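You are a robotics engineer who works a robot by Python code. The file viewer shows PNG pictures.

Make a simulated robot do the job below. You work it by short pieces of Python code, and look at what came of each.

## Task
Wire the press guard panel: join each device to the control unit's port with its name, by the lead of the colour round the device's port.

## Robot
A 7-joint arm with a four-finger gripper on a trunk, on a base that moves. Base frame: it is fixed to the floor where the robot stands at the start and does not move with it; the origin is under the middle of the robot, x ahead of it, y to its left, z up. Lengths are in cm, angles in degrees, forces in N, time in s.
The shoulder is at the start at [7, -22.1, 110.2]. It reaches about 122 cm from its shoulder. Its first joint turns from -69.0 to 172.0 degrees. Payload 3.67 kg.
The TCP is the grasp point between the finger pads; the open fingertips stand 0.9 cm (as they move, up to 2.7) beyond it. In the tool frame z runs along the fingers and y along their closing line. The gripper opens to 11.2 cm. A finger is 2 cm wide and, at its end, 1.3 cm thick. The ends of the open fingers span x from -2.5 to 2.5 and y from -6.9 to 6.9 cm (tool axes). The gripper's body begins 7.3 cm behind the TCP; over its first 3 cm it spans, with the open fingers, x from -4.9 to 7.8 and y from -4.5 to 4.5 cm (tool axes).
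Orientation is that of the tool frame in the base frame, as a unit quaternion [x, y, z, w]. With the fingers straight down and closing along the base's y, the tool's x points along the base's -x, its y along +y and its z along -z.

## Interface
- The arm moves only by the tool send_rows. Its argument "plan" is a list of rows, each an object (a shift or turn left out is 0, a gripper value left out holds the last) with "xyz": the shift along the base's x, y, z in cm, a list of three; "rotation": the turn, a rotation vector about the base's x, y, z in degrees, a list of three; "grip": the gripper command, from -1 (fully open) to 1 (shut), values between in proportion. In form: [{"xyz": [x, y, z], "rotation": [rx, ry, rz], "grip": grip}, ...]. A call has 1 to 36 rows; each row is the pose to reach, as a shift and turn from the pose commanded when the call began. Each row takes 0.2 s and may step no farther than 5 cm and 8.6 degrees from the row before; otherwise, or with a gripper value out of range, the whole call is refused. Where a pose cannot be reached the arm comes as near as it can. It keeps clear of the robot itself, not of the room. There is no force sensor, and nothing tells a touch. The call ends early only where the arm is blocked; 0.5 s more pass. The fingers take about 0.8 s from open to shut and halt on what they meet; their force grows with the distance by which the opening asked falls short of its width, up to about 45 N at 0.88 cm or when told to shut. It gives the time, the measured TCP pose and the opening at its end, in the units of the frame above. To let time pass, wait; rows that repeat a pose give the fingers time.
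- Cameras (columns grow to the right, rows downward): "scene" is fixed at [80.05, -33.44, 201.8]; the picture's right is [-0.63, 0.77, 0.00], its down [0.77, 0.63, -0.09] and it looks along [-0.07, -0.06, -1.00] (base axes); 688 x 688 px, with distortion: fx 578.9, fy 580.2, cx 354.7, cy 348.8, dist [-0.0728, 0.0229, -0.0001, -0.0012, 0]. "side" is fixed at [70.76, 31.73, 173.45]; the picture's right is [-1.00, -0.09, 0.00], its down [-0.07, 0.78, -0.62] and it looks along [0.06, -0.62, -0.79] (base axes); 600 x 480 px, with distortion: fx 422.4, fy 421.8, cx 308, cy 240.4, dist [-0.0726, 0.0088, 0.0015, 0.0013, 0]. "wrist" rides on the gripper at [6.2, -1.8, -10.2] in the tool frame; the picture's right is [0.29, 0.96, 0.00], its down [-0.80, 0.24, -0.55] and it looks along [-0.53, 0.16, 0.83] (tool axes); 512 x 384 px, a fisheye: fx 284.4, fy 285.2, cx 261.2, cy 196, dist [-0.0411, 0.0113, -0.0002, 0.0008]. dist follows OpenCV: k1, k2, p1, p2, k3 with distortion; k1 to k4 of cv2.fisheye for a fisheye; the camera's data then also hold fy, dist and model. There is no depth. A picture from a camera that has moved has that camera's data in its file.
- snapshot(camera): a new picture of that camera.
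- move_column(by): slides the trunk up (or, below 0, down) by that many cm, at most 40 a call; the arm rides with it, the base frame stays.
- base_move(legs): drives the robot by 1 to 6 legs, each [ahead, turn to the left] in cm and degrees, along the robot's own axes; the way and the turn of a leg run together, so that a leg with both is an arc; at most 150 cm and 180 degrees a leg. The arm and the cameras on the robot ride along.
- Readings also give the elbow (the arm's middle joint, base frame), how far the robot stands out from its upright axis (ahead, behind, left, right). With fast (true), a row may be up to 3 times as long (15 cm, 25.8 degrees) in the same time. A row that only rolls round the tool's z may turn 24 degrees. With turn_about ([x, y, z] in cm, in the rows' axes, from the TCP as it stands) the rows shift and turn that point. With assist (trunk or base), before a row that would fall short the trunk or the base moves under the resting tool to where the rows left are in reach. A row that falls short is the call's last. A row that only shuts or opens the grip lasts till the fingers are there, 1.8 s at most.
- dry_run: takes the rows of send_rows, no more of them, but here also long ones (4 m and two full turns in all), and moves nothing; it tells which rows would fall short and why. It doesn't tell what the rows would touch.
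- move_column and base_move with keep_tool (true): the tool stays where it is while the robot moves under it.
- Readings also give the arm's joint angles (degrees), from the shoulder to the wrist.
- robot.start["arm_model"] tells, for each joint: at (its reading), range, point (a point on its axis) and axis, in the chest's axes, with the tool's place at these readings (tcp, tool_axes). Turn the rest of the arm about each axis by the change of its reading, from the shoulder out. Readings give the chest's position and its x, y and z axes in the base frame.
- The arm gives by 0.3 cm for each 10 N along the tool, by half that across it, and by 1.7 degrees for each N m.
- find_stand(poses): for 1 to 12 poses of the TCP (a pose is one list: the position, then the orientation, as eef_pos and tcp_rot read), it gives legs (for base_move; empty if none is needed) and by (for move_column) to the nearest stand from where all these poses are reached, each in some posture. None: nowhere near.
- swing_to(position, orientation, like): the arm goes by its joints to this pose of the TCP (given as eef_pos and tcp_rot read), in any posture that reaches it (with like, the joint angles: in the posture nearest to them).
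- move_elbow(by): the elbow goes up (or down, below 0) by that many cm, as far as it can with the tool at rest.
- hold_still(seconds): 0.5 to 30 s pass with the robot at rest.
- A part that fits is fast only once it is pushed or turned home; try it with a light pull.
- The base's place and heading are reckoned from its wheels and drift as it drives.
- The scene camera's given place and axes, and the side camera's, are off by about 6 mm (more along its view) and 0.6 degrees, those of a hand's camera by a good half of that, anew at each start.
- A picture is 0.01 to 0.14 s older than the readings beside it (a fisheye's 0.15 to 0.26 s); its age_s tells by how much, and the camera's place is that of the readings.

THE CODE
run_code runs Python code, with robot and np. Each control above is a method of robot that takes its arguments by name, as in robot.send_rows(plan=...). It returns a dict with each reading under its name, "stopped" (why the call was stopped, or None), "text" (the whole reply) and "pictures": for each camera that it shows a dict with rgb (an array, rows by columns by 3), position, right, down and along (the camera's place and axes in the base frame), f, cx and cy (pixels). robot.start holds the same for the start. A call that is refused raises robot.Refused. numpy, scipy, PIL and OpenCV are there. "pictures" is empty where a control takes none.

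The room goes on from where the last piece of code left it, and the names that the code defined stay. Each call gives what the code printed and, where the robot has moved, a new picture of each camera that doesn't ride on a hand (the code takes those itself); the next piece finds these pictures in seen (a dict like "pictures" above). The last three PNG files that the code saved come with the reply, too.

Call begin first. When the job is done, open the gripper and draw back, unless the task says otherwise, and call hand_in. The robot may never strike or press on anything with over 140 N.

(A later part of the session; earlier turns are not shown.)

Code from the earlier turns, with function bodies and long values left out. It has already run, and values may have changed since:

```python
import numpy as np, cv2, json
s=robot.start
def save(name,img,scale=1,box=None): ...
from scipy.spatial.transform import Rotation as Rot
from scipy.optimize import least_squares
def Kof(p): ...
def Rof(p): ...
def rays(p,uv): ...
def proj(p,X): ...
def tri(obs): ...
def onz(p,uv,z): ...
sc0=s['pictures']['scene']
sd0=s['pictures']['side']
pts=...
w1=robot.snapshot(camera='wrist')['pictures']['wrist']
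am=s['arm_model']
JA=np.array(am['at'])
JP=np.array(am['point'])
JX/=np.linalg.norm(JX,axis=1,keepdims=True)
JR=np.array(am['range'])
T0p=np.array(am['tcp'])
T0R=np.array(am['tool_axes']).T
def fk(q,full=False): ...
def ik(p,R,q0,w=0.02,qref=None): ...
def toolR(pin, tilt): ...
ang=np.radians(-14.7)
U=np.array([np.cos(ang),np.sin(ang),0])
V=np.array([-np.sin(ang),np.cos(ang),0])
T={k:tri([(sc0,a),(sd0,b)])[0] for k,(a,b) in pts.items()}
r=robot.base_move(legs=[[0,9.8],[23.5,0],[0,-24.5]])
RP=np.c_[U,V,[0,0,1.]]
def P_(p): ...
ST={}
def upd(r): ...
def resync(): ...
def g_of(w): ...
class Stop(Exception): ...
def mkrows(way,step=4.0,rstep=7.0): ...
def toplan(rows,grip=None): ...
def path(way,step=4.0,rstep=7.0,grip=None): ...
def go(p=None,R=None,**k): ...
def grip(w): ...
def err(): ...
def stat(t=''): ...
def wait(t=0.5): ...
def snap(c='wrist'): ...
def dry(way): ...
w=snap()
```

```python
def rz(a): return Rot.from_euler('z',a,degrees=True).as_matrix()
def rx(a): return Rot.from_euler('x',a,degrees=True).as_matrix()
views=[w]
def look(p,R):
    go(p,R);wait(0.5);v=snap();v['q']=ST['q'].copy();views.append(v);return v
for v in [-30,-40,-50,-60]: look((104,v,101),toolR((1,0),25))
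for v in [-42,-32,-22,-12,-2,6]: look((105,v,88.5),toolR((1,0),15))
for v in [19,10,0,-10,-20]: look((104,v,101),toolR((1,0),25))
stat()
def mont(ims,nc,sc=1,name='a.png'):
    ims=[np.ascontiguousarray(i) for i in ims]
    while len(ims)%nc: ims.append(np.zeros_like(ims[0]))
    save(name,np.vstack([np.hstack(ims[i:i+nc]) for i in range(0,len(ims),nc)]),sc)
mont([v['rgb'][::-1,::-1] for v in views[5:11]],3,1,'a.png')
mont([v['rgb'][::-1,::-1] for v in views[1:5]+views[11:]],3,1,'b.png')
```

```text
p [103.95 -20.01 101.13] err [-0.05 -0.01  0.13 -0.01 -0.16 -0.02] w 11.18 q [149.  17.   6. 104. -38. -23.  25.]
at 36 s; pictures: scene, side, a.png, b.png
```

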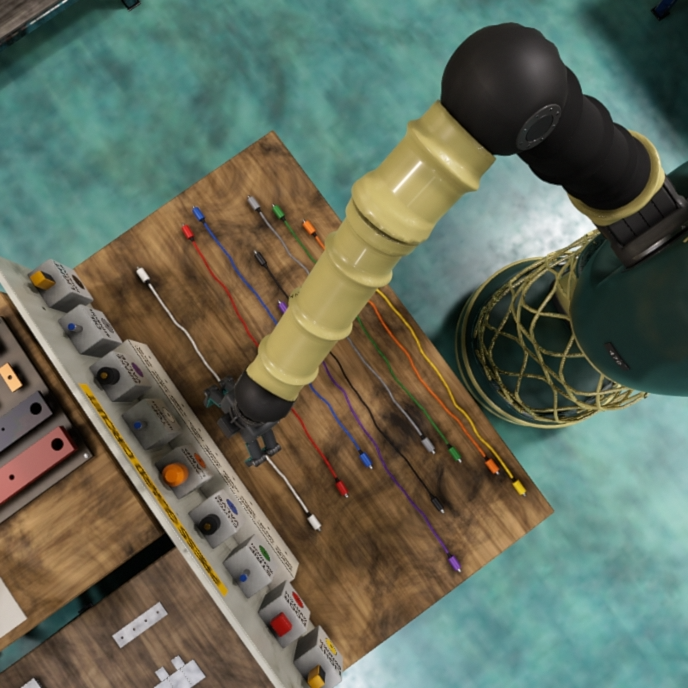

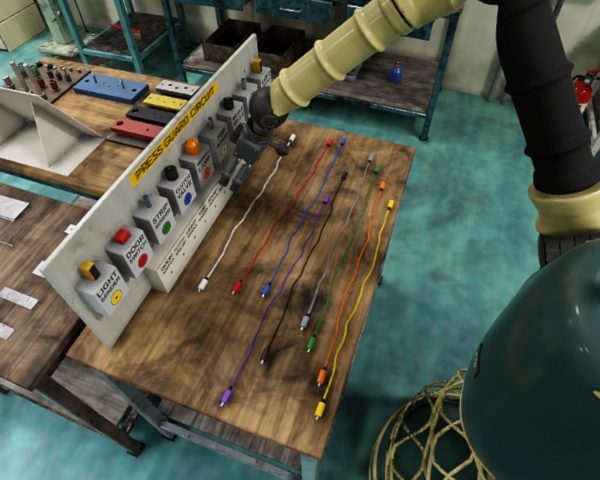

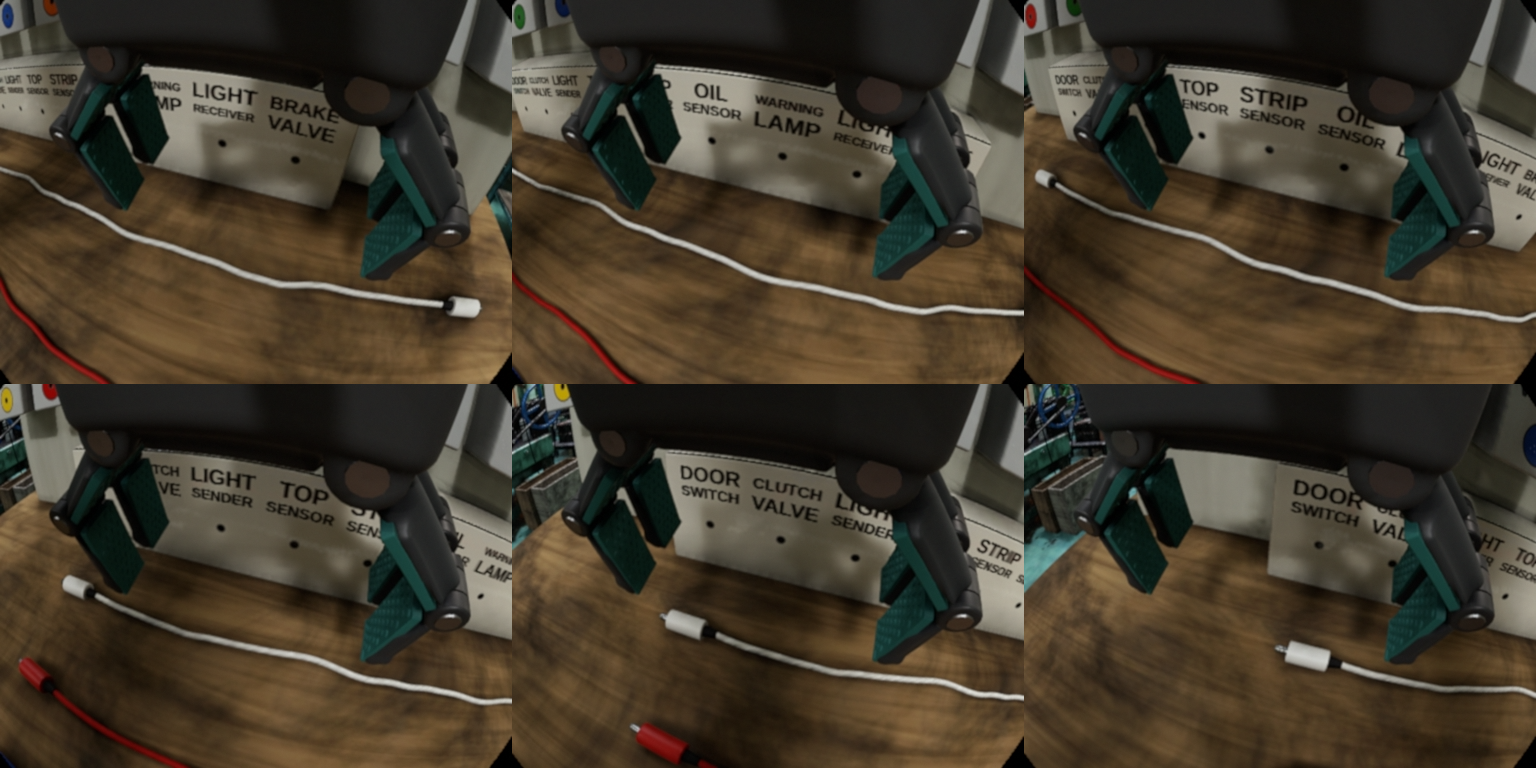

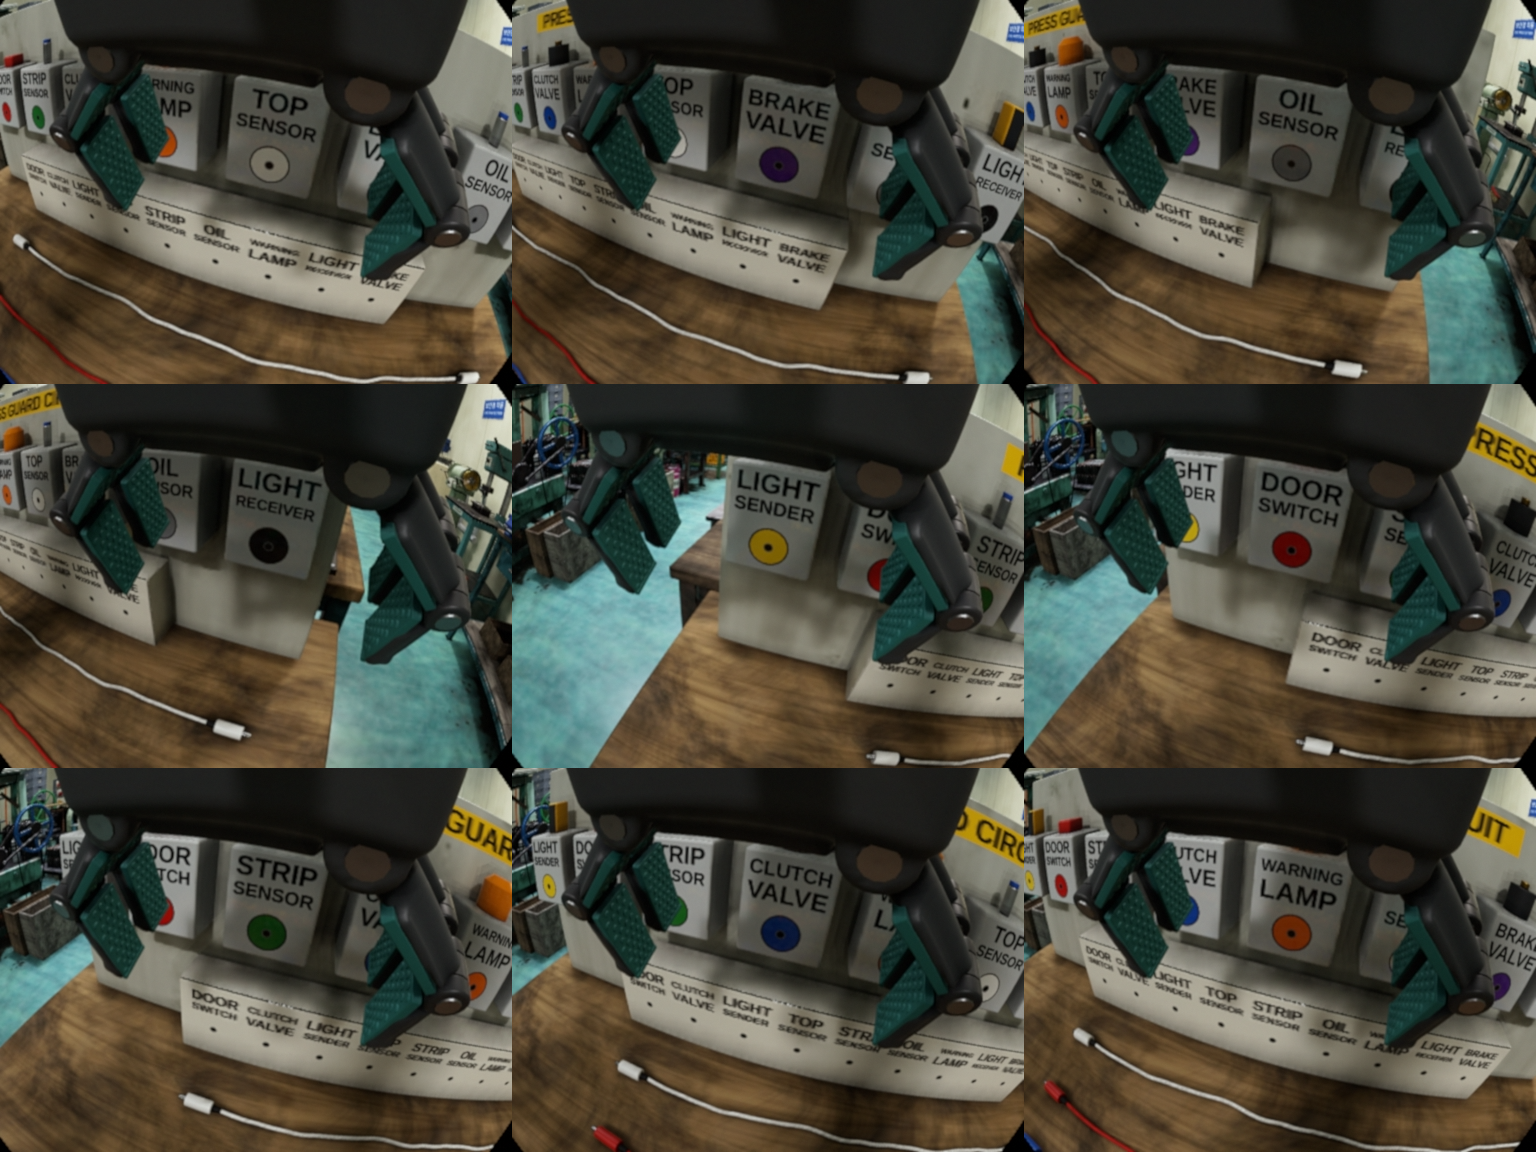

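```python
for p,yaw,t in [((98,-12,94),-40,20),((96,-8,96),-70,25),((98,-20,92),0,0),((98,-28,94),40,20),((96,-32,96),70,25),((98,-20,92),0,45)]:
    look(p,rz(yaw)@toolR((1,0),t))
stat()
def fl(x,y): return (511-x,383-y)
print(tri([(views[7],fl(1269-1024,149)),(views[15],fl(1272-1024,1052-768)),(views[1],fl(167,245))]))
print(tri([(views[9],fl(710-512,524-384)),(views[10],fl(1319-1024,545-384)),(views[13],fl(213,1029-768))]))
print(tri([(views[5],fl(295,160)),(views[2],fl(796-512,281)),(views[3],fl(1221-1024,255))]))
print(tri([(views[15],fl(1291-1024,933-768)),(views[0],fl(715/2.5,301/2.5))]))
print(tri([(views[11],fl(768-512,547-384)),(views[14],fl(549-512,886-768))]))
print(tri([(views[4],fl(268,547-384)),(views[2],fl(986-512,218))]))
mont([v['rgb'][::-1,::-1] for v in views[16:]],3,1,'a.png')
```

```text
p [ 97.94 -19.84  92.09] err [-0.06  0.16  0.09 -0.14  0.18 -0.02] w 11.18 q [ 133.   52.   33.  123. -132.  -46.   89.]
(array([112.85, -19.46,  85.23]), [0.18145487090936796, 0.703288343160107, 0.6216102839327643])
(array([114.46,   5.04,  84.2 ]), [0.0549483903872675, 0.04205993951527766, 0.03872883026224292])
(array([114.5 , -42.97,  84.25]), [0.05654619797551892, 0.07575512874329425, 0.029531081311538997])
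(array([114.15, -19.01,  97.39]), [0.15193355350213303, 0.1519335535021386])
(array([114.27,  20.95,  97.19]), [0.04377176585990603, 0.04377176585987843])
(array([114.52, -59.  ,  97.4 ]), [0.14649595811738111, 0.14649595811735888])
at 53 s; pictures: scene, side, a.png
```

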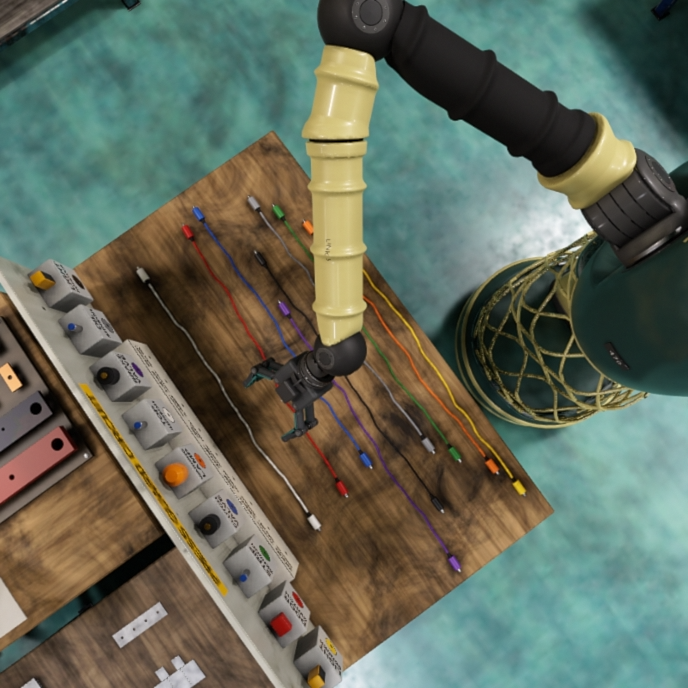

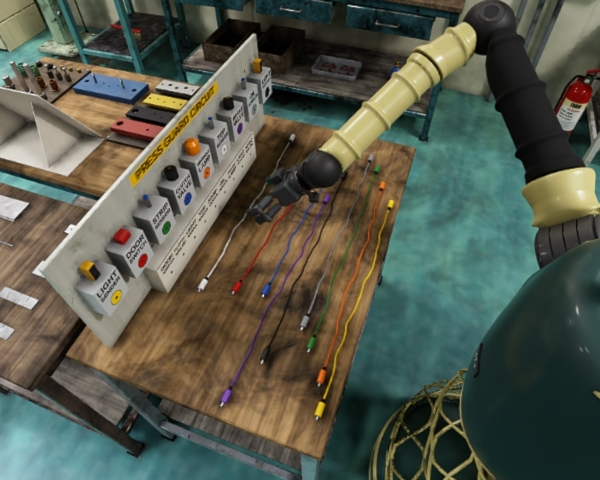

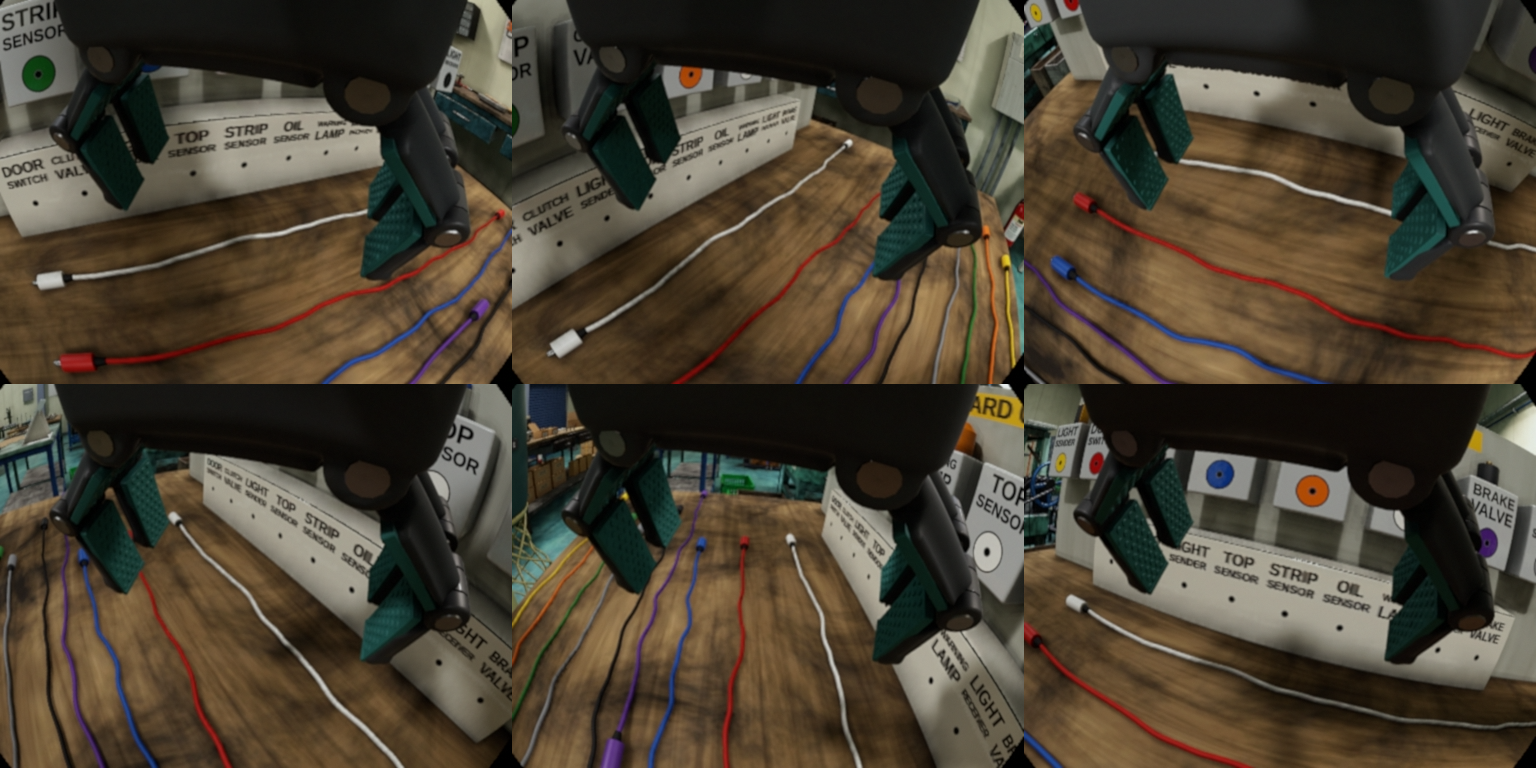

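```python
CU=['red','blue','yellow','white','green','grey','orange','black','purple']
DV=['yellow','red','green','blue','orange','white','purple','grey','black']
PORT={}
for i,c in enumerate(CU):PORT['c',c]=np.array([114.4,5-6*i,84.2])
for i,c in enumerate(DV):PORT['d',c]=np.array([114.4,21-10*i,97.25])
stack=np.array([v['rgb'] for v in views]).astype(float).mean(3)
gm=(np.percentile(stack,90,axis=0)<75).astype(np.uint8)
gm=cv2.morphologyEx(gm,cv2.MORPH_OPEN,np.ones((5,5),np.uint8));gm=cv2.morphologyEx(gm,cv2.MORPH_CLOSE,np.ones((13,13),np.uint8));GM=cv2.dilate(gm,np.ones((13,13),np.uint8))
def hole(v,X,rad=5,cam=None):
    cam=cam or v
    uv=proj(cam,X)[0]
    if not(10<uv[0]<502 and 10<uv[1]<374):return None
    d=X-cam['position'];dist=np.linalg.norm(d)
    if d[0]/dist<0.45 or dist>42 or d@cam['along']<0:return None
    g=v['rgb'].astype(np.float32).max(2);sg=max(0.8,0.2*284/dist/1.3)
    lg=np.log(g+10);dog=cv2.GaussianBlur(lg,(0,0),sg*1.7)-cv2.GaussianBlur(lg,(0,0),sg)
    x,y=np.round(uv).astype(int);sub=dog[y-rad:y+rad+1,x-rad:x+rad+1]
    j,i=np.unravel_index(sub.argmax(),sub.shape)
    if i in(0,2*rad) or j in(0,2*rad):return None
    x+=i-rad;y+=j-rad;a=dog[y-1:y+2,x-1:x+2]
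    gx=(a[1,2]-a[1,0])/2;gy=(a[2,1]-a[0,1])/2;H=np.array([[a[1,2]+a[1,0]-2*a[1,1],(a[2,2]+a[0,0]-a[0,2]-a[2,0])/4],[0,a[2,1]+a[0,1]-2*a[1,1]]]);H[1,0]=H[0,1]
    ev=np.linalg.eigvalsh(H)
    if ev[1]>=0 or ev[0]/ev[1]>3.5 or a[1,1]<0.04:return None
    return np.array([x,y])-np.linalg.solve(H,[gx,gy])
obs=[]
for vi,v in enumerate(views):
    for k,X in PORT.items():
        h=hole(v,X)
        if h is not None and not GM[int(h[1]),int(h[0])]:obs.append((vi,k,h))
print(len(obs))
keys=list(PORT)
def corr(v,he=None):
    he=HE if he is None else he
    R=Rof(v);q=dict(v);q['position']=v['position']+R@he[:3];R2=R@Rot.from_rotvec(np.radians(he[3:6])).as_matrix()
    q['right'],q['down'],q['along']=R2.T
    if len(he)>6:q['f']=v['f']*(1+he[6]/100);q['fy']=v['fy']*(1+he[6]/100)
    return q
def res(x,nh):
    cs=[corr(v,x[:nh]) for v in views];Pn=x[nh:].reshape(-1,3)
    return np.concatenate([proj(cs[vi],Pn[keys.index(k)])[0]-h for vi,k,h in obs])
for nh in(7,6):
    x0=np.r_[np.zeros(nh),np.array([PORT[k] for k in keys]).ravel()]
    sol=least_squares(res,x0,args=(nh,),loss='soft_l1',f_scale=0.3)
    e=sol.fun.reshape(-1,2);print('HE',sol.x[:nh].round(3),'median',np.median(np.linalg.norm(e,axis=1)))
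for k,X in zip(keys,sol.x[6:].reshape(-1,3)):print(k,X,sum(o[1]==k for o in obs))
for vi in range(len(views)):
    m=[i for i,o in enumerate(obs) if o[0]==vi];print(vi,len(m),np.median(e[m],axis=0) if m else'',np.abs(e[m]).max().round(2) if m else '')
```

```text
118
HE [ 0.14 -0.54 -0.45 -0.06 -0.01  0.03  0.38] median 0.5707758099746738
HE [ 0.15 -0.54 -0.32 -0.06 -0.01  0.02] median 0.5458667345808147
('c', 'red') [113.7    5.01  84.08] 9
('c', 'blue') [113.73  -1.03  84.08] 9
('c', 'yellow') [113.73  -7.05  84.06] 12
('c', 'white') [113.77 -13.01  84.07] 15
('c', 'green') [113.8  -18.99  84.05] 12
('c', 'grey') [113.83 -24.99  84.08] 13
('c', 'orange') [113.82 -30.99  84.1 ] 8
('c', 'black') [113.93 -36.95  84.03] 9
('c', 'purple') [113.95 -42.98  84.04] 11
('d', 'yellow') [113.65  20.93  96.96] 2
('d', 'red') [113.71  11.16  96.96] 2
('d', 'green') [113.84   1.05  96.99] 3
('d', 'blue') [113.77  -9.1   96.96] 4
('d', 'orange') [113.88 -18.92  96.96] 4
('d', 'white') [113.86 -29.05  97.  ] 2
('d', 'purple') [114.4  -38.9   96.76] 1
('d', 'grey') [111.39 -49.36  98.32] 1
('d', 'black') [113.48 -59.07  97.26] 1
0 7 [0.98 0.07] 1.88
1 9 [0.62 0.13] 1.08
2 7 [ 0.2  -0.11] 0.51
3 6 [-0.01 -0.22] 0.6
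4 4 [ 0.02 -0.05] 0.15
5 3 [-0.24  0.09] 0.5
6 4 [-0.26 -0.22] 0.62
7 5 [-0.04 -0.2 ] 0.4
8 3 [0.31 0.7 ] 0.82
9 3 [0.5  0.32] 0.53
10 2 [-0.3  -1.14] 1.21
11 4 [0.13 0.4 ] 0.7
12 6 [-1.05 -0.07] 1.4
13 7 [ 0.13 -0.76] 1.08
14 10 [0.85 0.39] 1.37
15 11 [-0.82 -0.13] 1.14
16 7 [-0.07  0.12] 0.41
17 2 [-0.11 -0.21] 0.61
18 4 [-0.48  0.15] 1.01
19 6 [-0.64 -0.22] 0.89
20 1 [0.   0.24] 0.24
21 7 [-0.34  0.33] 0.98
at 53 s; pictures: none, as the robot has not moved
```

```python
def ports_of(x):
    u,v,z,yaw,dz,du=x;d={}
    for i,c in enumerate(CU):d['c',c]=np.array([u,v,z])+rz(yaw)@np.array([0,24-6*i,0])
    for i,c in enumerate(DV):d['d',c]=np.array([u,v,z])+rz(yaw)@np.array([du,40-10*i,dz])
    return d
def res2(x,sp=0.04,sr=0.08):
    he=x[:6];Pn=ports_of(x[6:12]);nz=x[12:].reshape(-1,6)
    cs=[corr(v,he+nz[i]) for i,v in enumerate(views)]
    r=np.concatenate([proj(cs[vi],Pn[k])[0]-h for vi,k,h in obs])/0.15
    return np.r_[r,(nz/np.array([sp]*3+[sr]*3)).ravel(),he/np.array([.4]*3+[.4]*3)]
sol=least_squares(res2,np.r_[np.zeros(6),114,-19,84.1,0,13,0,np.zeros(6*len(views))],loss='soft_l1',f_scale=1.5)
cov=np.linalg.inv(sol.jac.T@sol.jac)
print(sol.x[:12].round(3),'\n',np.sqrt(np.diag(cov))[:12].round(3))
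e=sol.fun[:2*len(obs)].reshape(-1,2)*.15;print('median',np.median(np.linalg.norm(e,axis=1)),np.sort(np.linalg.norm(e,axis=1))[-6:])
print(sol.x[12:].reshape(-1,6))
HE=sol.x[:6];PX=sol.x[6:12];PORT=ports_of(PX)
# camera in tool frame
print([ (v['tR'].T@(v['position']-v['tp'])).round(2) for v in views[:6]])
Rct=Rot.from_matrix([v['tR'].T@Rof(v) for v in views]).mean().as_matrix();pct=np.mean([v['tR'].T@(v['position']-v['tp']) for v in views],0)
print(pct,Rct.round(4),pct+Rct@HE[:3])
```

```text
[  0.11  -0.35  -0.51  -0.22  -0.02  -0.02 113.82 -19.    84.41   0.28  12.92  -0.03] 
 [0.04 0.07 0.06 0.07 0.04 0.03 0.03 0.04 0.09 0.04 0.01 0.02]
median 0.07491113530571594 [0.16 0.17 0.18 0.18 0.22 0.33]
[[ 0.08  0.01  0.03 -0.02  0.06 -0.01]
 [ 0.04  0.    0.01 -0.04  0.05  0.03]
 [-0.02 -0.01 -0.04 -0.    0.03  0.09]
 [ 0.01  0.    0.02  0.03 -0.03 -0.04]
 [ 0.    0.01 -0.01  0.01  0.01  0.01]
 [ 0.    0.01  0.02  0.   -0.07 -0.01]
 [-0.02 -0.02 -0.12  0.04 -0.06 -0.09]
 [ 0.03 -0.01 -0.04  0.03 -0.06  0.  ]
 [ 0.06  0.04 -0.03 -0.05  0.03 -0.03]
 [ 0.05  0.02  0.05 -0.02  0.06 -0.03]
 [-0.05 -0.07  0.04  0.08 -0.01  0.01]
 [ 0.06  0.02 -0.   -0.03  0.05 -0.06]
 [-0.11 -0.01  0.    0.02 -0.06 -0.  ]
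 [-0.   -0.04 -0.02  0.07  0.03  0.05]
 [ 0.1   0.05  0.02 -0.05  0.02  0.09]
 [-0.11 -0.02 -0.02 -0.03 -0.01  0.05]
 [-0.    0.02  0.04  0.01  0.03  0.02]
 [-0.   -0.01 -0.01 -0.03  0.01 -0.07]
 [-0.02 -0.01  0.02  0.03 -0.01  0.  ]
 [-0.07 -0.03 -0.    0.03 -0.03 -0.02]
 [-0.    0.   -0.   -0.01 -0.01 -0.  ]
 [-0.05  0.04 -0.01 -0.12 -0.03  0.02]]
[array([  6.09,  -1.83, -10.29]), array([  6.08,  -1.79, -10.19]), array([  6.24,  -1.84, -10.13]), array([  6.12,  -1.79, -10.09]), array([  6.16,  -1.81, -10.04]), array([  6.07,  -1.79, -10.14])]
[  6.14  -1.76 -10.19] [[ 0.29 -0.8  -0.53]
 [ 0.96  0.24  0.16]
 [-0.   -0.55  0.83]] [  6.71  -1.82 -10.43]
at 53 s; pictures: none, as the robot has not moved
```

```python
def holes(v,cam,mask=GM,rad=5):
    o=[]
    for k,X in PORT.items():
        h=hole(v,X,rad,cam)
        if h is not None and not mask[int(h[1]),int(h[0])]:o.append((k,h))
    return o
def locate(v,o=None,mask=GM,sp=0.06,sr=0.08):
    c=corr(v);o=holes(v,c,mask) if o is None else o
    def f(x): 
        cc=corr(c,x);return np.r_[np.concatenate([proj(cc,PORT[k])[0]-h for k,h in o]+[np.zeros(0)])/0.12,x/np.array([sp]*3+[sr]*3)]
    so=least_squares(f,np.zeros(6),loss='soft_l1',f_scale=1.5);cc=corr(c,so.x);cc['n']=len(o);cc['res']=so.fun[:-6]*.12;cc['d']=cc['position']-c['position']
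    return cc
go((104,-19,90),toolR((1,0),10))
for i in range(3):
    wait(0.5);v=snap();c=locate(v);print(ST['r']['eef_pos'],ST['r']['tcp_rot'],ST['p'],v['position'],c['position'],c['n'])
for d in [(0,.1,0),(0,.1,0),(0,.1,0),(0,-.1,0),(0,-.1,0),(0,0,.1),(0,0,.1),(0,0,-.1),(0,0,-.1),(.1,0,0),(-.1,0,0)]:
    go(ST['cp']+d);wait(0.5);v=snap();c=locate(v);print(ST['cp'],ST['p'],v['position'],c['position'],c['n'],np.abs(c['res']).max().round(2))
```

```text
[95.84, -44.63, 90.1] [0.126, 0.988, -0.011, 0.088] [104.03 -18.85  90.1 ] [ 96.12 -20.6   99.03] [ 95.58 -20.7   99.13] 5
[95.84, -44.63, 90.11] [0.126, 0.988, -0.011, 0.088] [104.03 -18.85  90.11] [ 96.11 -20.6   99.03] [ 95.58 -20.7   99.12] 5
[95.84, -44.63, 90.1] [0.126, 0.988, -0.011, 0.088] [104.03 -18.85  90.1 ] [ 96.11 -20.6   99.03] [ 95.58 -20.7   99.12] 5
[104.  -18.9  90. ] [104.03 -18.85  90.1 ] [ 96.12 -20.6   99.03] [ 95.58 -20.7   99.13] 5 0.57
[104.  -18.8  90. ] [104.04 -18.78  90.12] [ 96.19 -20.53  99.07] [ 95.58 -20.6   99.17] 5 0.51
[104.  -18.7  90. ] [103.98 -18.63  90.03] [ 96.21 -20.53  99.09] [ 95.53 -20.48  99.18] 6 0.83
[104.  -18.8  90. ] [103.96 -18.71  89.98] [ 96.16 -20.55  98.94] [ 95.56 -20.53  99.13] 6 0.81
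[104.  -18.9  90. ] [103.98 -18.77  90.06] [ 96.22 -20.53  99.02] [ 95.55 -20.67  99.12] 5 0.56
[104.  -18.9  90.1] [104.01 -18.81  90.12] [ 96.24 -20.57  99.07] [ 95.55 -20.7   99.23] 4 0.08
[104.  -18.9  90.2] [104.   -18.87  90.16] [ 96.15 -20.62  99.32] [ 95.51 -20.7   99.42] 4 0.05
[104.  -18.9  90.1] [103.92 -18.82  90.29] [ 96.21 -20.64  99.03] [ 95.56 -20.7   99.19] 5 0.74
[104.  -18.9  90. ] [103.89 -18.83  90.09] [ 96.22 -20.58  99.04] [ 95.6  -20.66  99.15] 5 0.56
[104.1 -18.9  90. ] [104.08 -18.88  89.95] [ 96.28 -20.69  99.04] [ 95.68 -20.76  99.09] 5 0.63
[104.  -18.9  90. ] [104.01 -18.93  90.03] [ 96.08 -20.71  98.97] [ 95.58 -20.73  99.06] 5 0.55
at 68 s; pictures: scene, side
```

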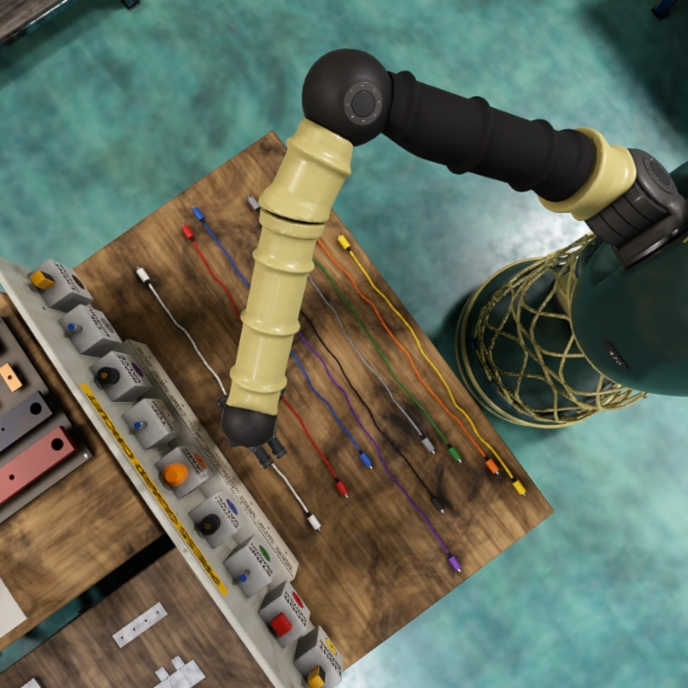

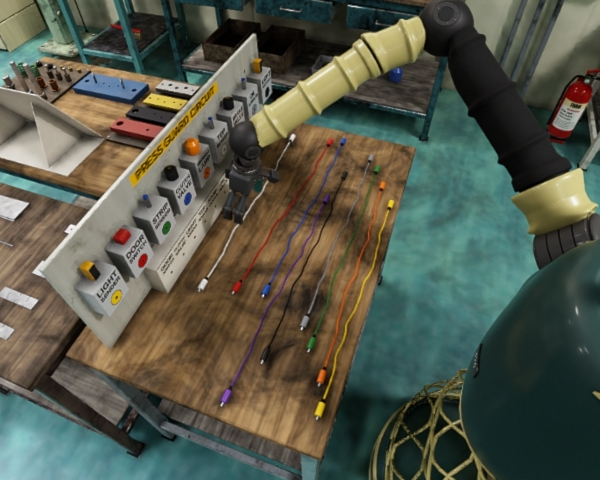

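```python
grip(5)
pv=[]
for p,pin,t in [((100,1.5,86),(1,0),0),((98,-3,86),(0.3,1),0),((98,-1,85),(0,1),0)]:
    path([((p[0],p[1],90),toolR(pin,t)),(p,None)]);wait();pv.append(corr(snap()))
stat()
mont([v['rgb'] for v in pv],3,1,'a.png')
X=np.array([98.1,1.5,80.8])
cr=[]
for v in pv:
    x,y=proj(v,X)[0].astype(int);print(x-50,y-50);cr.append(v['rgb'][y-50:y+50,x-50:x+50])
mont(cr,3,5,'b.png')
```

```text
p [97.98 -0.92 85.05] err [-0.02  0.08  0.05  0.16  0.02  0.07] w 5.02 q [114.  30.  53. 100. -72. -64. -32.]
216 69
207 157
197 135
at 76 s; pictures: scene, side, a.png, b.png
```

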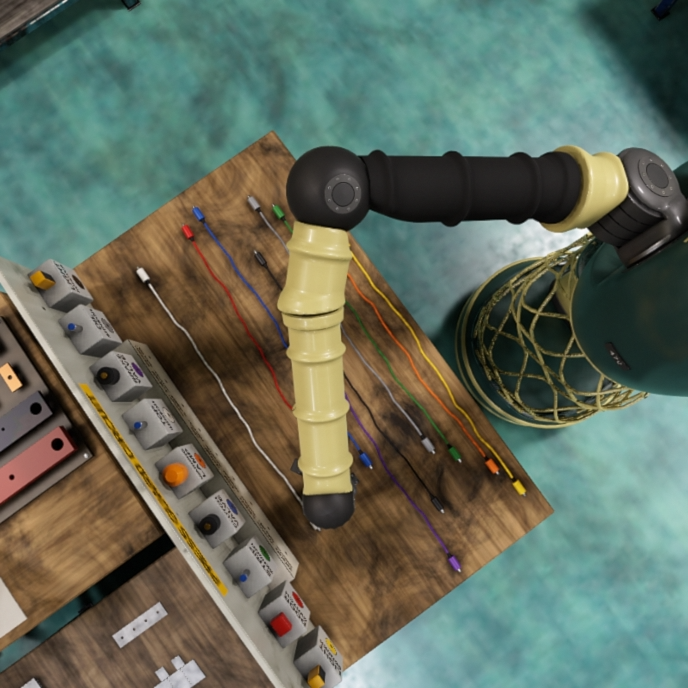

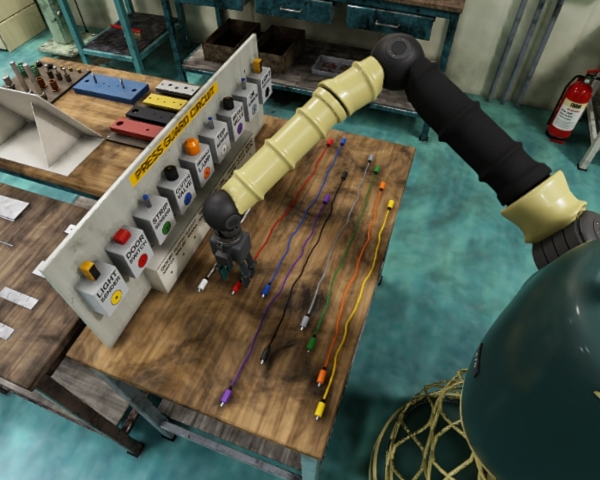

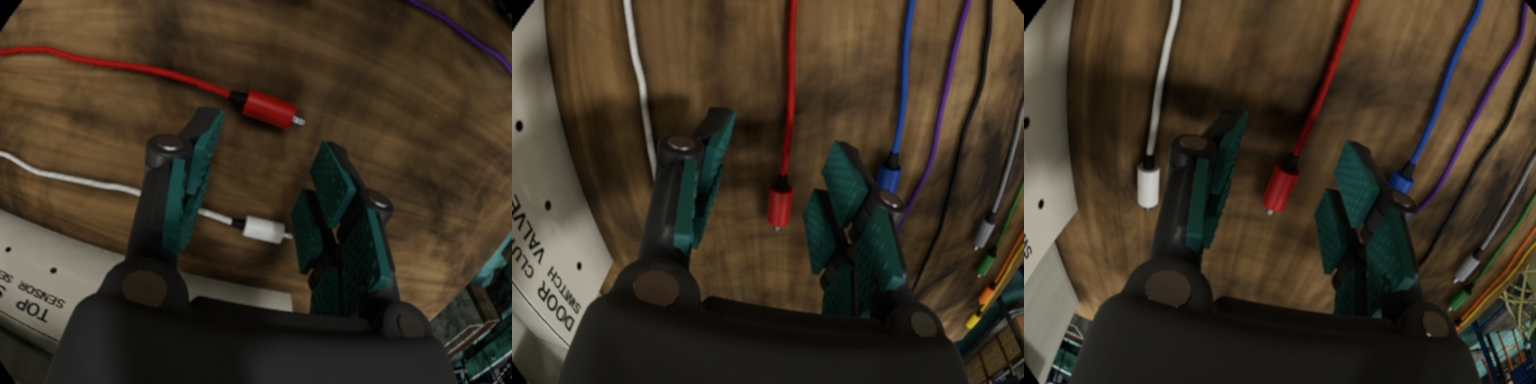

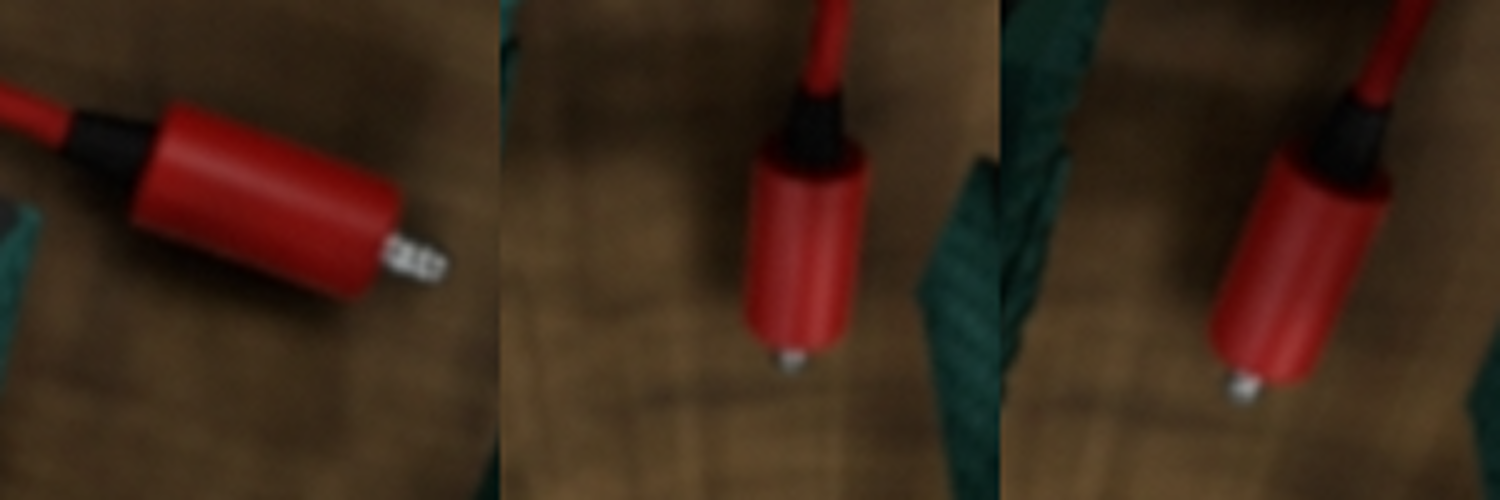

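```python
from scipy.ndimage import map_coordinates
from scipy.spatial import ConvexHull
o0=[(216,69),(207,157),(197,135)]
def pp(i,x,y):return (pv[i],(o0[i][0]+(x-500*i+.5)/5-.5,o0[i][1]+(y+.5)/5-.5))
tip=tri([pp(0,452,268),pp(1,790,372),pp(2,1240,402)]);print('tip',tip)
tail=tri([pp(0,70,133),pp(1,820,95),pp(2,1373,100)]);print('tail',tail,np.linalg.norm(tip[0]-tail[0]))
def dirv(yaw,pit):
    y,p=np.radians([yaw,pit]);return np.array([np.cos(y)*np.cos(p),np.sin(y)*np.cos(p),np.sin(p)])
def basis(a):
    b=np.cross([0,0,1.],a);b/=np.linalg.norm(b);return b,np.cross(a,b)
def circ(C,a,r,n=48):
    b,c=basis(a);t=np.linspace(0,2*np.pi,n,endpoint=False);return C+r*(np.outer(np.cos(t),b)+np.outer(np.sin(t),c))
def sil(cam,F,a,r,L):
    # F: centre of the barrel's front face. returns 3D contour points and labels
    b,c=basis(a);d=cam['position']-F;db,dc=d@b,d@c;ph=np.arctan2(dc,db);dl=np.arccos(r/np.hypot(db,dc))
    P=[];lab=[]
    def pt(s,t):return F-a*s+r*(np.cos(t)*b+np.sin(t)*c)
    for sg in(1,-1):
        for s_ in np.linspace(.1,.9,12):P.append(pt(s_*L,ph+sg*dl));lab.append('s')
    near=ph+np.linspace(-dl,dl,16)[1:-1];far=ph+np.linspace(dl,2*np.pi-dl,16)[1:-1]
    for t in(far if d@a>0 else near):P.append(pt(0,t));lab.append('f')
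    for t in near:P.append(pt(L,t));lab.append('b')
    return np.array(P),np.array(lab)
def draw(cam,F,a,box=60,sc=4,extra=()):
    c=proj(cam,F-a*PL/2)[0].astype(int);x0,y0=np.clip(c[0]-box,0,cam['rgb'].shape[1]-2*box),np.clip(c[1]-box,0,cam['rgb'].shape[0]-2*box)
    im=cv2.resize((255*(cam['rgb'][y0:y0+2*box,x0:x0+2*box]/255.)**.75).astype(np.uint8),None,fx=sc,fy=sc,interpolation=cv2.INTER_CUBIC)
    def dot(X,col,r=1):
        for u in proj(cam,X):cv2.circle(im,tuple(np.round((u-[x0,y0]+.5)*sc-.5).astype(int).tolist()),r,col,-1)
    dot(sil(cam,F,a,PR,PL)[0],(0,255,255));dot([F+a*PIN],(255,0,255),2)
    for X in extra:dot([X],(0,255,0),2)
    return im
def edgepts(cam,F,a,r,L,chan,rng=4):
    P,lab=sil(cam,F,a,r,L);uv=proj(cam,P);N=[]
    for X,l in zip(P,lab):
        rad=(X-F)-a*((X-F)@a);t=a if l=='s' else np.cross(a,rad)/r
        dd=proj(cam,X+t*.02)[0]-proj(cam,X-t*.02)[0];n=np.array([dd[1],-dd[0]]);n/=np.linalg.norm(n);N.append(n)
    N=np.array(N);cen=proj(cam,F-a*L/2)[0];N*=np.sign(((uv-cen)*N).sum(1))[:,None]
    ts=np.arange(-rng-1,rng+1.01,.25);S=uv[:,None]+N[:,None]*ts[None,:,None]
    pr=map_coordinates(chan,[S[...,1],S[...,0]],order=1,mode='nearest');g=(pr[:,:-8]-pr[:,8:]);i=g.argmax(1);st=g.max(1)
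    off=[]
    for gg,ii in zip(g,i):
        w=np.clip(gg-.6*gg[ii],0,None)*(np.abs(np.arange(len(gg))-ii)<7);off.append((w*ts[4:-4]).sum()/max(w.sum(),1e-9))
    return uv+N*np.array(off)[:,None],N,st,lab
x=np.r_[tip[0]-[0,.9,0],90,0,.75,2.8]
for it in range(5):
    E=[]
    for v in pv:
        f=v['rgb'].astype(float);ch=f[...,0]-1.3*f[...,1];E.append(edgepts(v,x[:3],dirv(x[3],x[4]),x[5],x[6],ch,5 if it<2 else 2))
    def f_(y):
        return np.concatenate([((proj(v,sil(v,y[:3]+(y[7+3*i:10+3*i]),dirv(y[3],y[4]),y[5],y[6])[0])-e[0])*e[1]).sum(1)*(e[2]>12) for i,(v,e) in enumerate(zip(pv,E))]+[y[7:]/.06*.5])
    so=least_squares(f_,np.r_[x,np.zeros(9)],loss='soft_l1',f_scale=.4);x=so.x[:7];print(so.x,np.abs(so.fun).mean())
PR,PL,PIN=x[5],x[6],0.9
mont([draw(v,x[:3]+so.x[7+3*i:10+3*i],dirv(x[3],x[4]),50,4) for i,v in enumerate(pv)],3,1,'a.png')
save('b.png',(255*(pv[0]['rgb']/255.)**.6).astype(np.uint8),4,(140,90,410,320))
```

```text
tip (array([97.63,  3.81, 80.6 ]), [0.05570449512122957, 0.04407183464909214, 0.09911011447862537])
tail (array([97.31, -0.92, 80.7 ]), [0.026035718432705714, 0.04545968109604859, 0.06587320810379879]) 4.74282413594793
[97.61  2.84 80.55 86.63  1.82  0.74  2.86  0.01 -0.01 -0.11 -0.08 -0.06  0.01  0.04  0.11  0.04] 0.25598136559022827
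[97.61  2.84 80.55 86.14  2.13  0.73  2.83  0.01 -0.01 -0.07 -0.09 -0.05  0.02  0.05  0.13  0.03] 0.2001680235886011
[97.61  2.84 80.56 86.11  2.35  0.73  2.83  0.01 -0.01 -0.07 -0.08 -0.04  0.01  0.05  0.07  0.04] 0.15969523762687426
[97.61  2.84 80.56 86.12  2.37  0.73  2.83  0.01 -0.01 -0.07 -0.08 -0.04  0.01  0.05  0.07  0.04] 0.16231633748154634
[97.61  2.84 80.56 86.12  2.39  0.73  2.83  0.01 -0.01 -0.07 -0.08 -0.04  0.01  0.05  0.07  0.05] 0.1620510878189791
at 76 s; pictures: a.png, b.png
```

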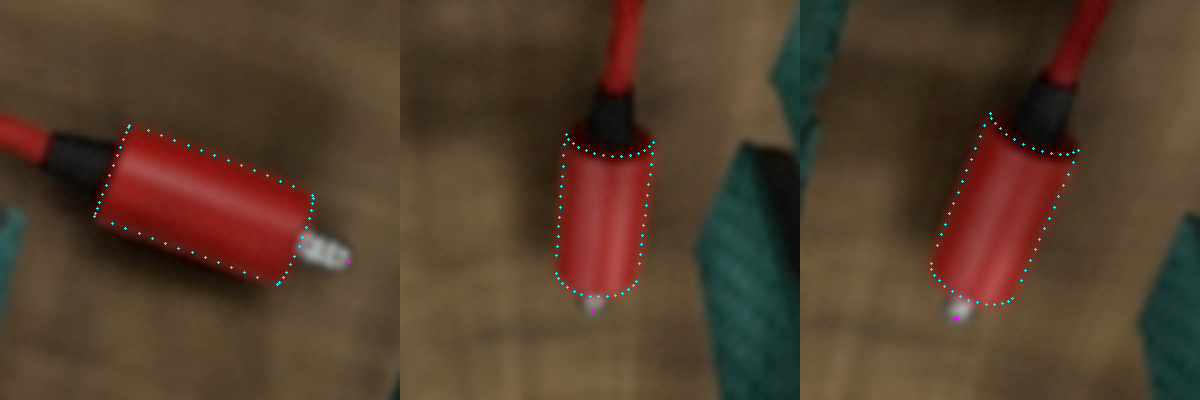

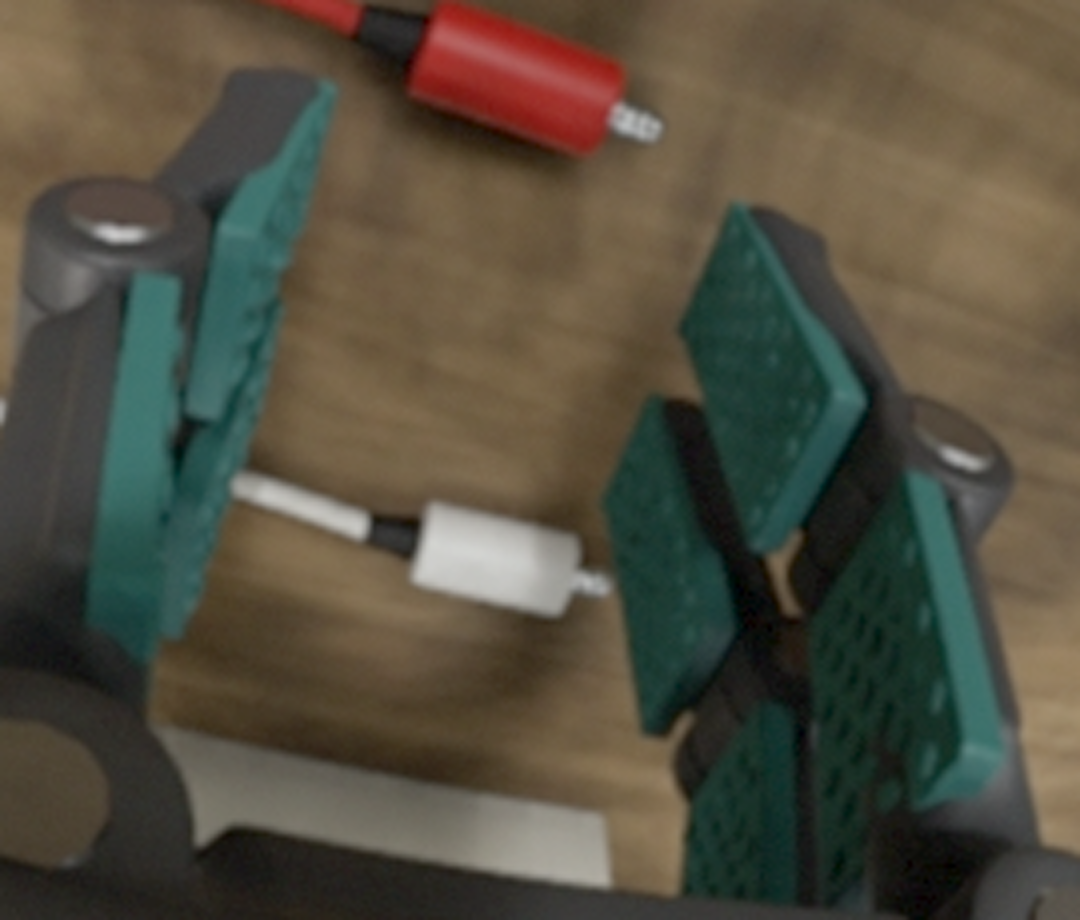

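```python
PR,PL,PIN=0.745,2.8,1.0
def toolcam(v):
    q=dict(v);q['position']=pct+Rct@HE[:3];R2=Rct@Rot.from_rotvec(np.radians(HE[3:])).as_matrix();q['right'],q['down'],q['along']=R2.T;return q
tc=toolcam(pv[0])
for nm,(x,y),yy in[('b+ 2.5',(735,203),2.5),('b+ .5',(680,328),2.5),('f+ -.5',(652,397),2.5),('f+ -2.5',(603,497),2.5),('padtop 2.5',(835,395),2.5),('padtop -2.5',(645,732),2.5),('b- 2.5',(337,88),-2.5)]:
    d=rays(tc,(140+(x+.5)/4-.5,90+(y+.5)/4-.5))[0];o=tc['position']
    xx=float(nm.split()[-1]);print(nm,'by y',o+d*(yy-o[1])/d[1],'by x',o+d*(xx-o[0])/d[0])
print(tc['position'])
save('b.png',(255*(w1['rgb']/255.)**.6).astype(np.uint8),4,(170,100,400,320))
```

```text
b+ 2.5 by y [2.66 2.5  1.96] by x [2.5  2.67 2.44]
b+ .5 by y [0.83 2.5  2.01] by x [0.5  2.74 2.71]
f+ -.5 by y [-0.19  2.5   1.93] by x [-0.5   2.69  2.48]
f+ -2.5 by y [-2.01  2.5   2.08] by x [-2.5   2.74  2.78]
padtop 2.5 by y [ 2.75  2.5  -2.46] by x [ 2.5   2.78 -1.95]
padtop -2.5 by y [-1.72  2.5  -2.45] by x [-2.5   2.9  -1.71]
b- 2.5 by y [ 1.63 -2.5   5.06] by x [ 2.5  -2.38  2.42]
[  6.71  -1.82 -10.43]
at 76 s; pictures: b.png
```

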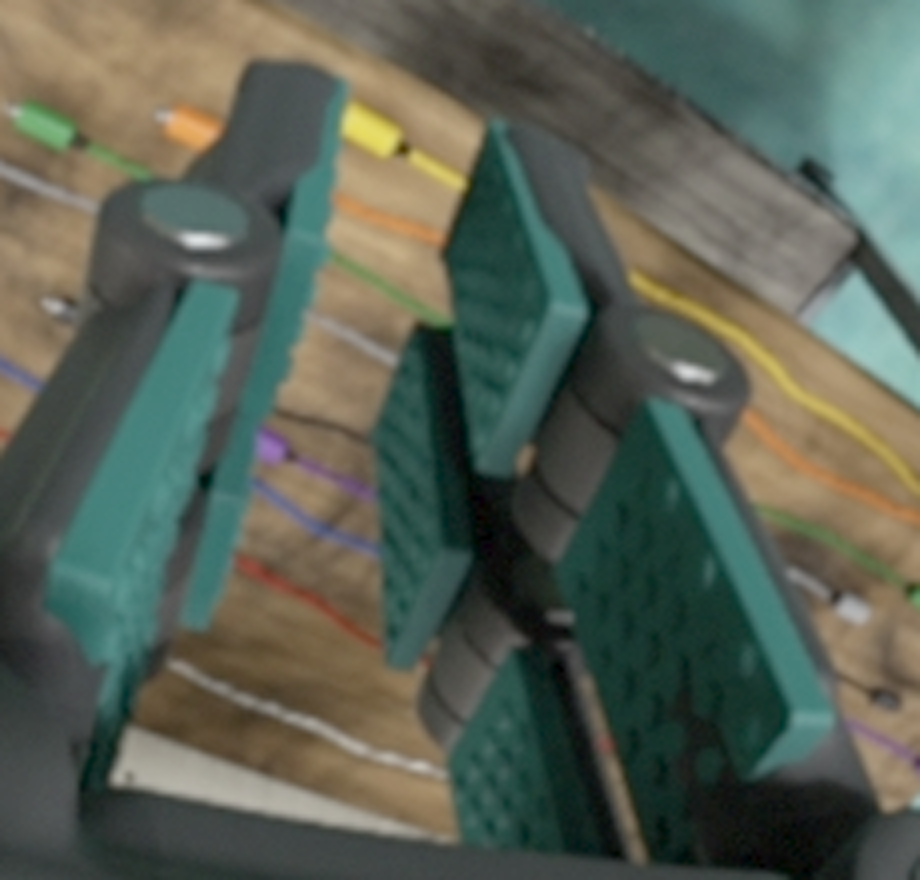

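```python
sdP=P_(sd0);scP=P_(sc0)
al=sdP['along'];pc=sdP['position']+al*42
yv=al.copy();zv=-np.cross(yv,[1,0,0]);zv/=np.linalg.norm(zv)
if zv[2]>0:zv=-zv
Rm=np.c_[np.cross(yv,zv),yv,zv]
if Rm[0,0]>0:Rm=Rm@np.diag([-1,-1,1])
print(pc,Rm)
pt=pc+Rm[:,2]*8
way=[((98,-1,95),None),((85,0,118),toolR((1,0),0)),(pt,Rm)]
print(dry(way))
```

```text
[ 69.23  24.26 140.42] [[-0.98 -0.21  0.  ]
 [-0.13  0.58  0.8 ]
 [-0.17  0.79 -0.59]]
every row is in reach
at 76 s; pictures: scene, side
```

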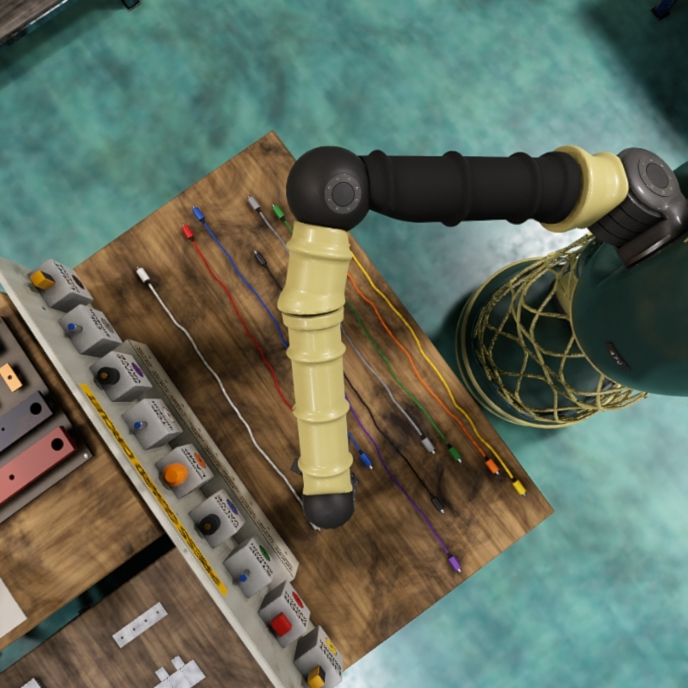

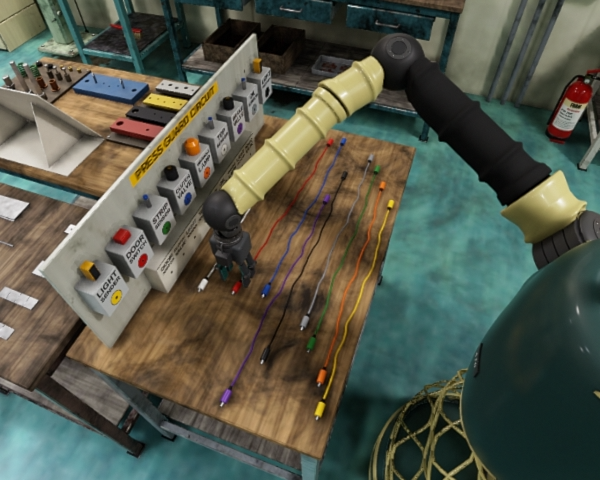

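```python
path(way);grip(1.5);wait();stat()
g1=snap('side')
x,y=proj(g1,pc)[0].astype(int);print(x,y)
bx=(x-130,y-150,x+130,y+140)
im=cv2.resize((255*(g1['rgb'][bx[1]:bx[3],bx[0]:bx[2]]/255.)**.6).astype(np.uint8),None,fx=4,fy=4,interpolation=cv2.INTER_CUBIC)
for xx in np.arange(-6,9,1):
    for zz in np.arange(-22,5,1):
        u=(proj(g1,ST['p']+ST['R']@[xx,0,zz])[0]-bx[:2]+.5)*4
        cv2.circle(im,(int(u[0]),int(u[1])),3 if(xx%5==0 and zz%5==0) else 1,(255,0,0) if (xx or zz) else (255,255,0),-1)
save('a.png',im)
```

```text
p [ 69.1   30.96 135.82] err [-0.14  0.26  0.15 -0.19  0.14  0.05] w 1.52 q [145.  28.  78. 113. -23. -36.  57.]
308 240
at 84 s; pictures: scene, side, a.png
```

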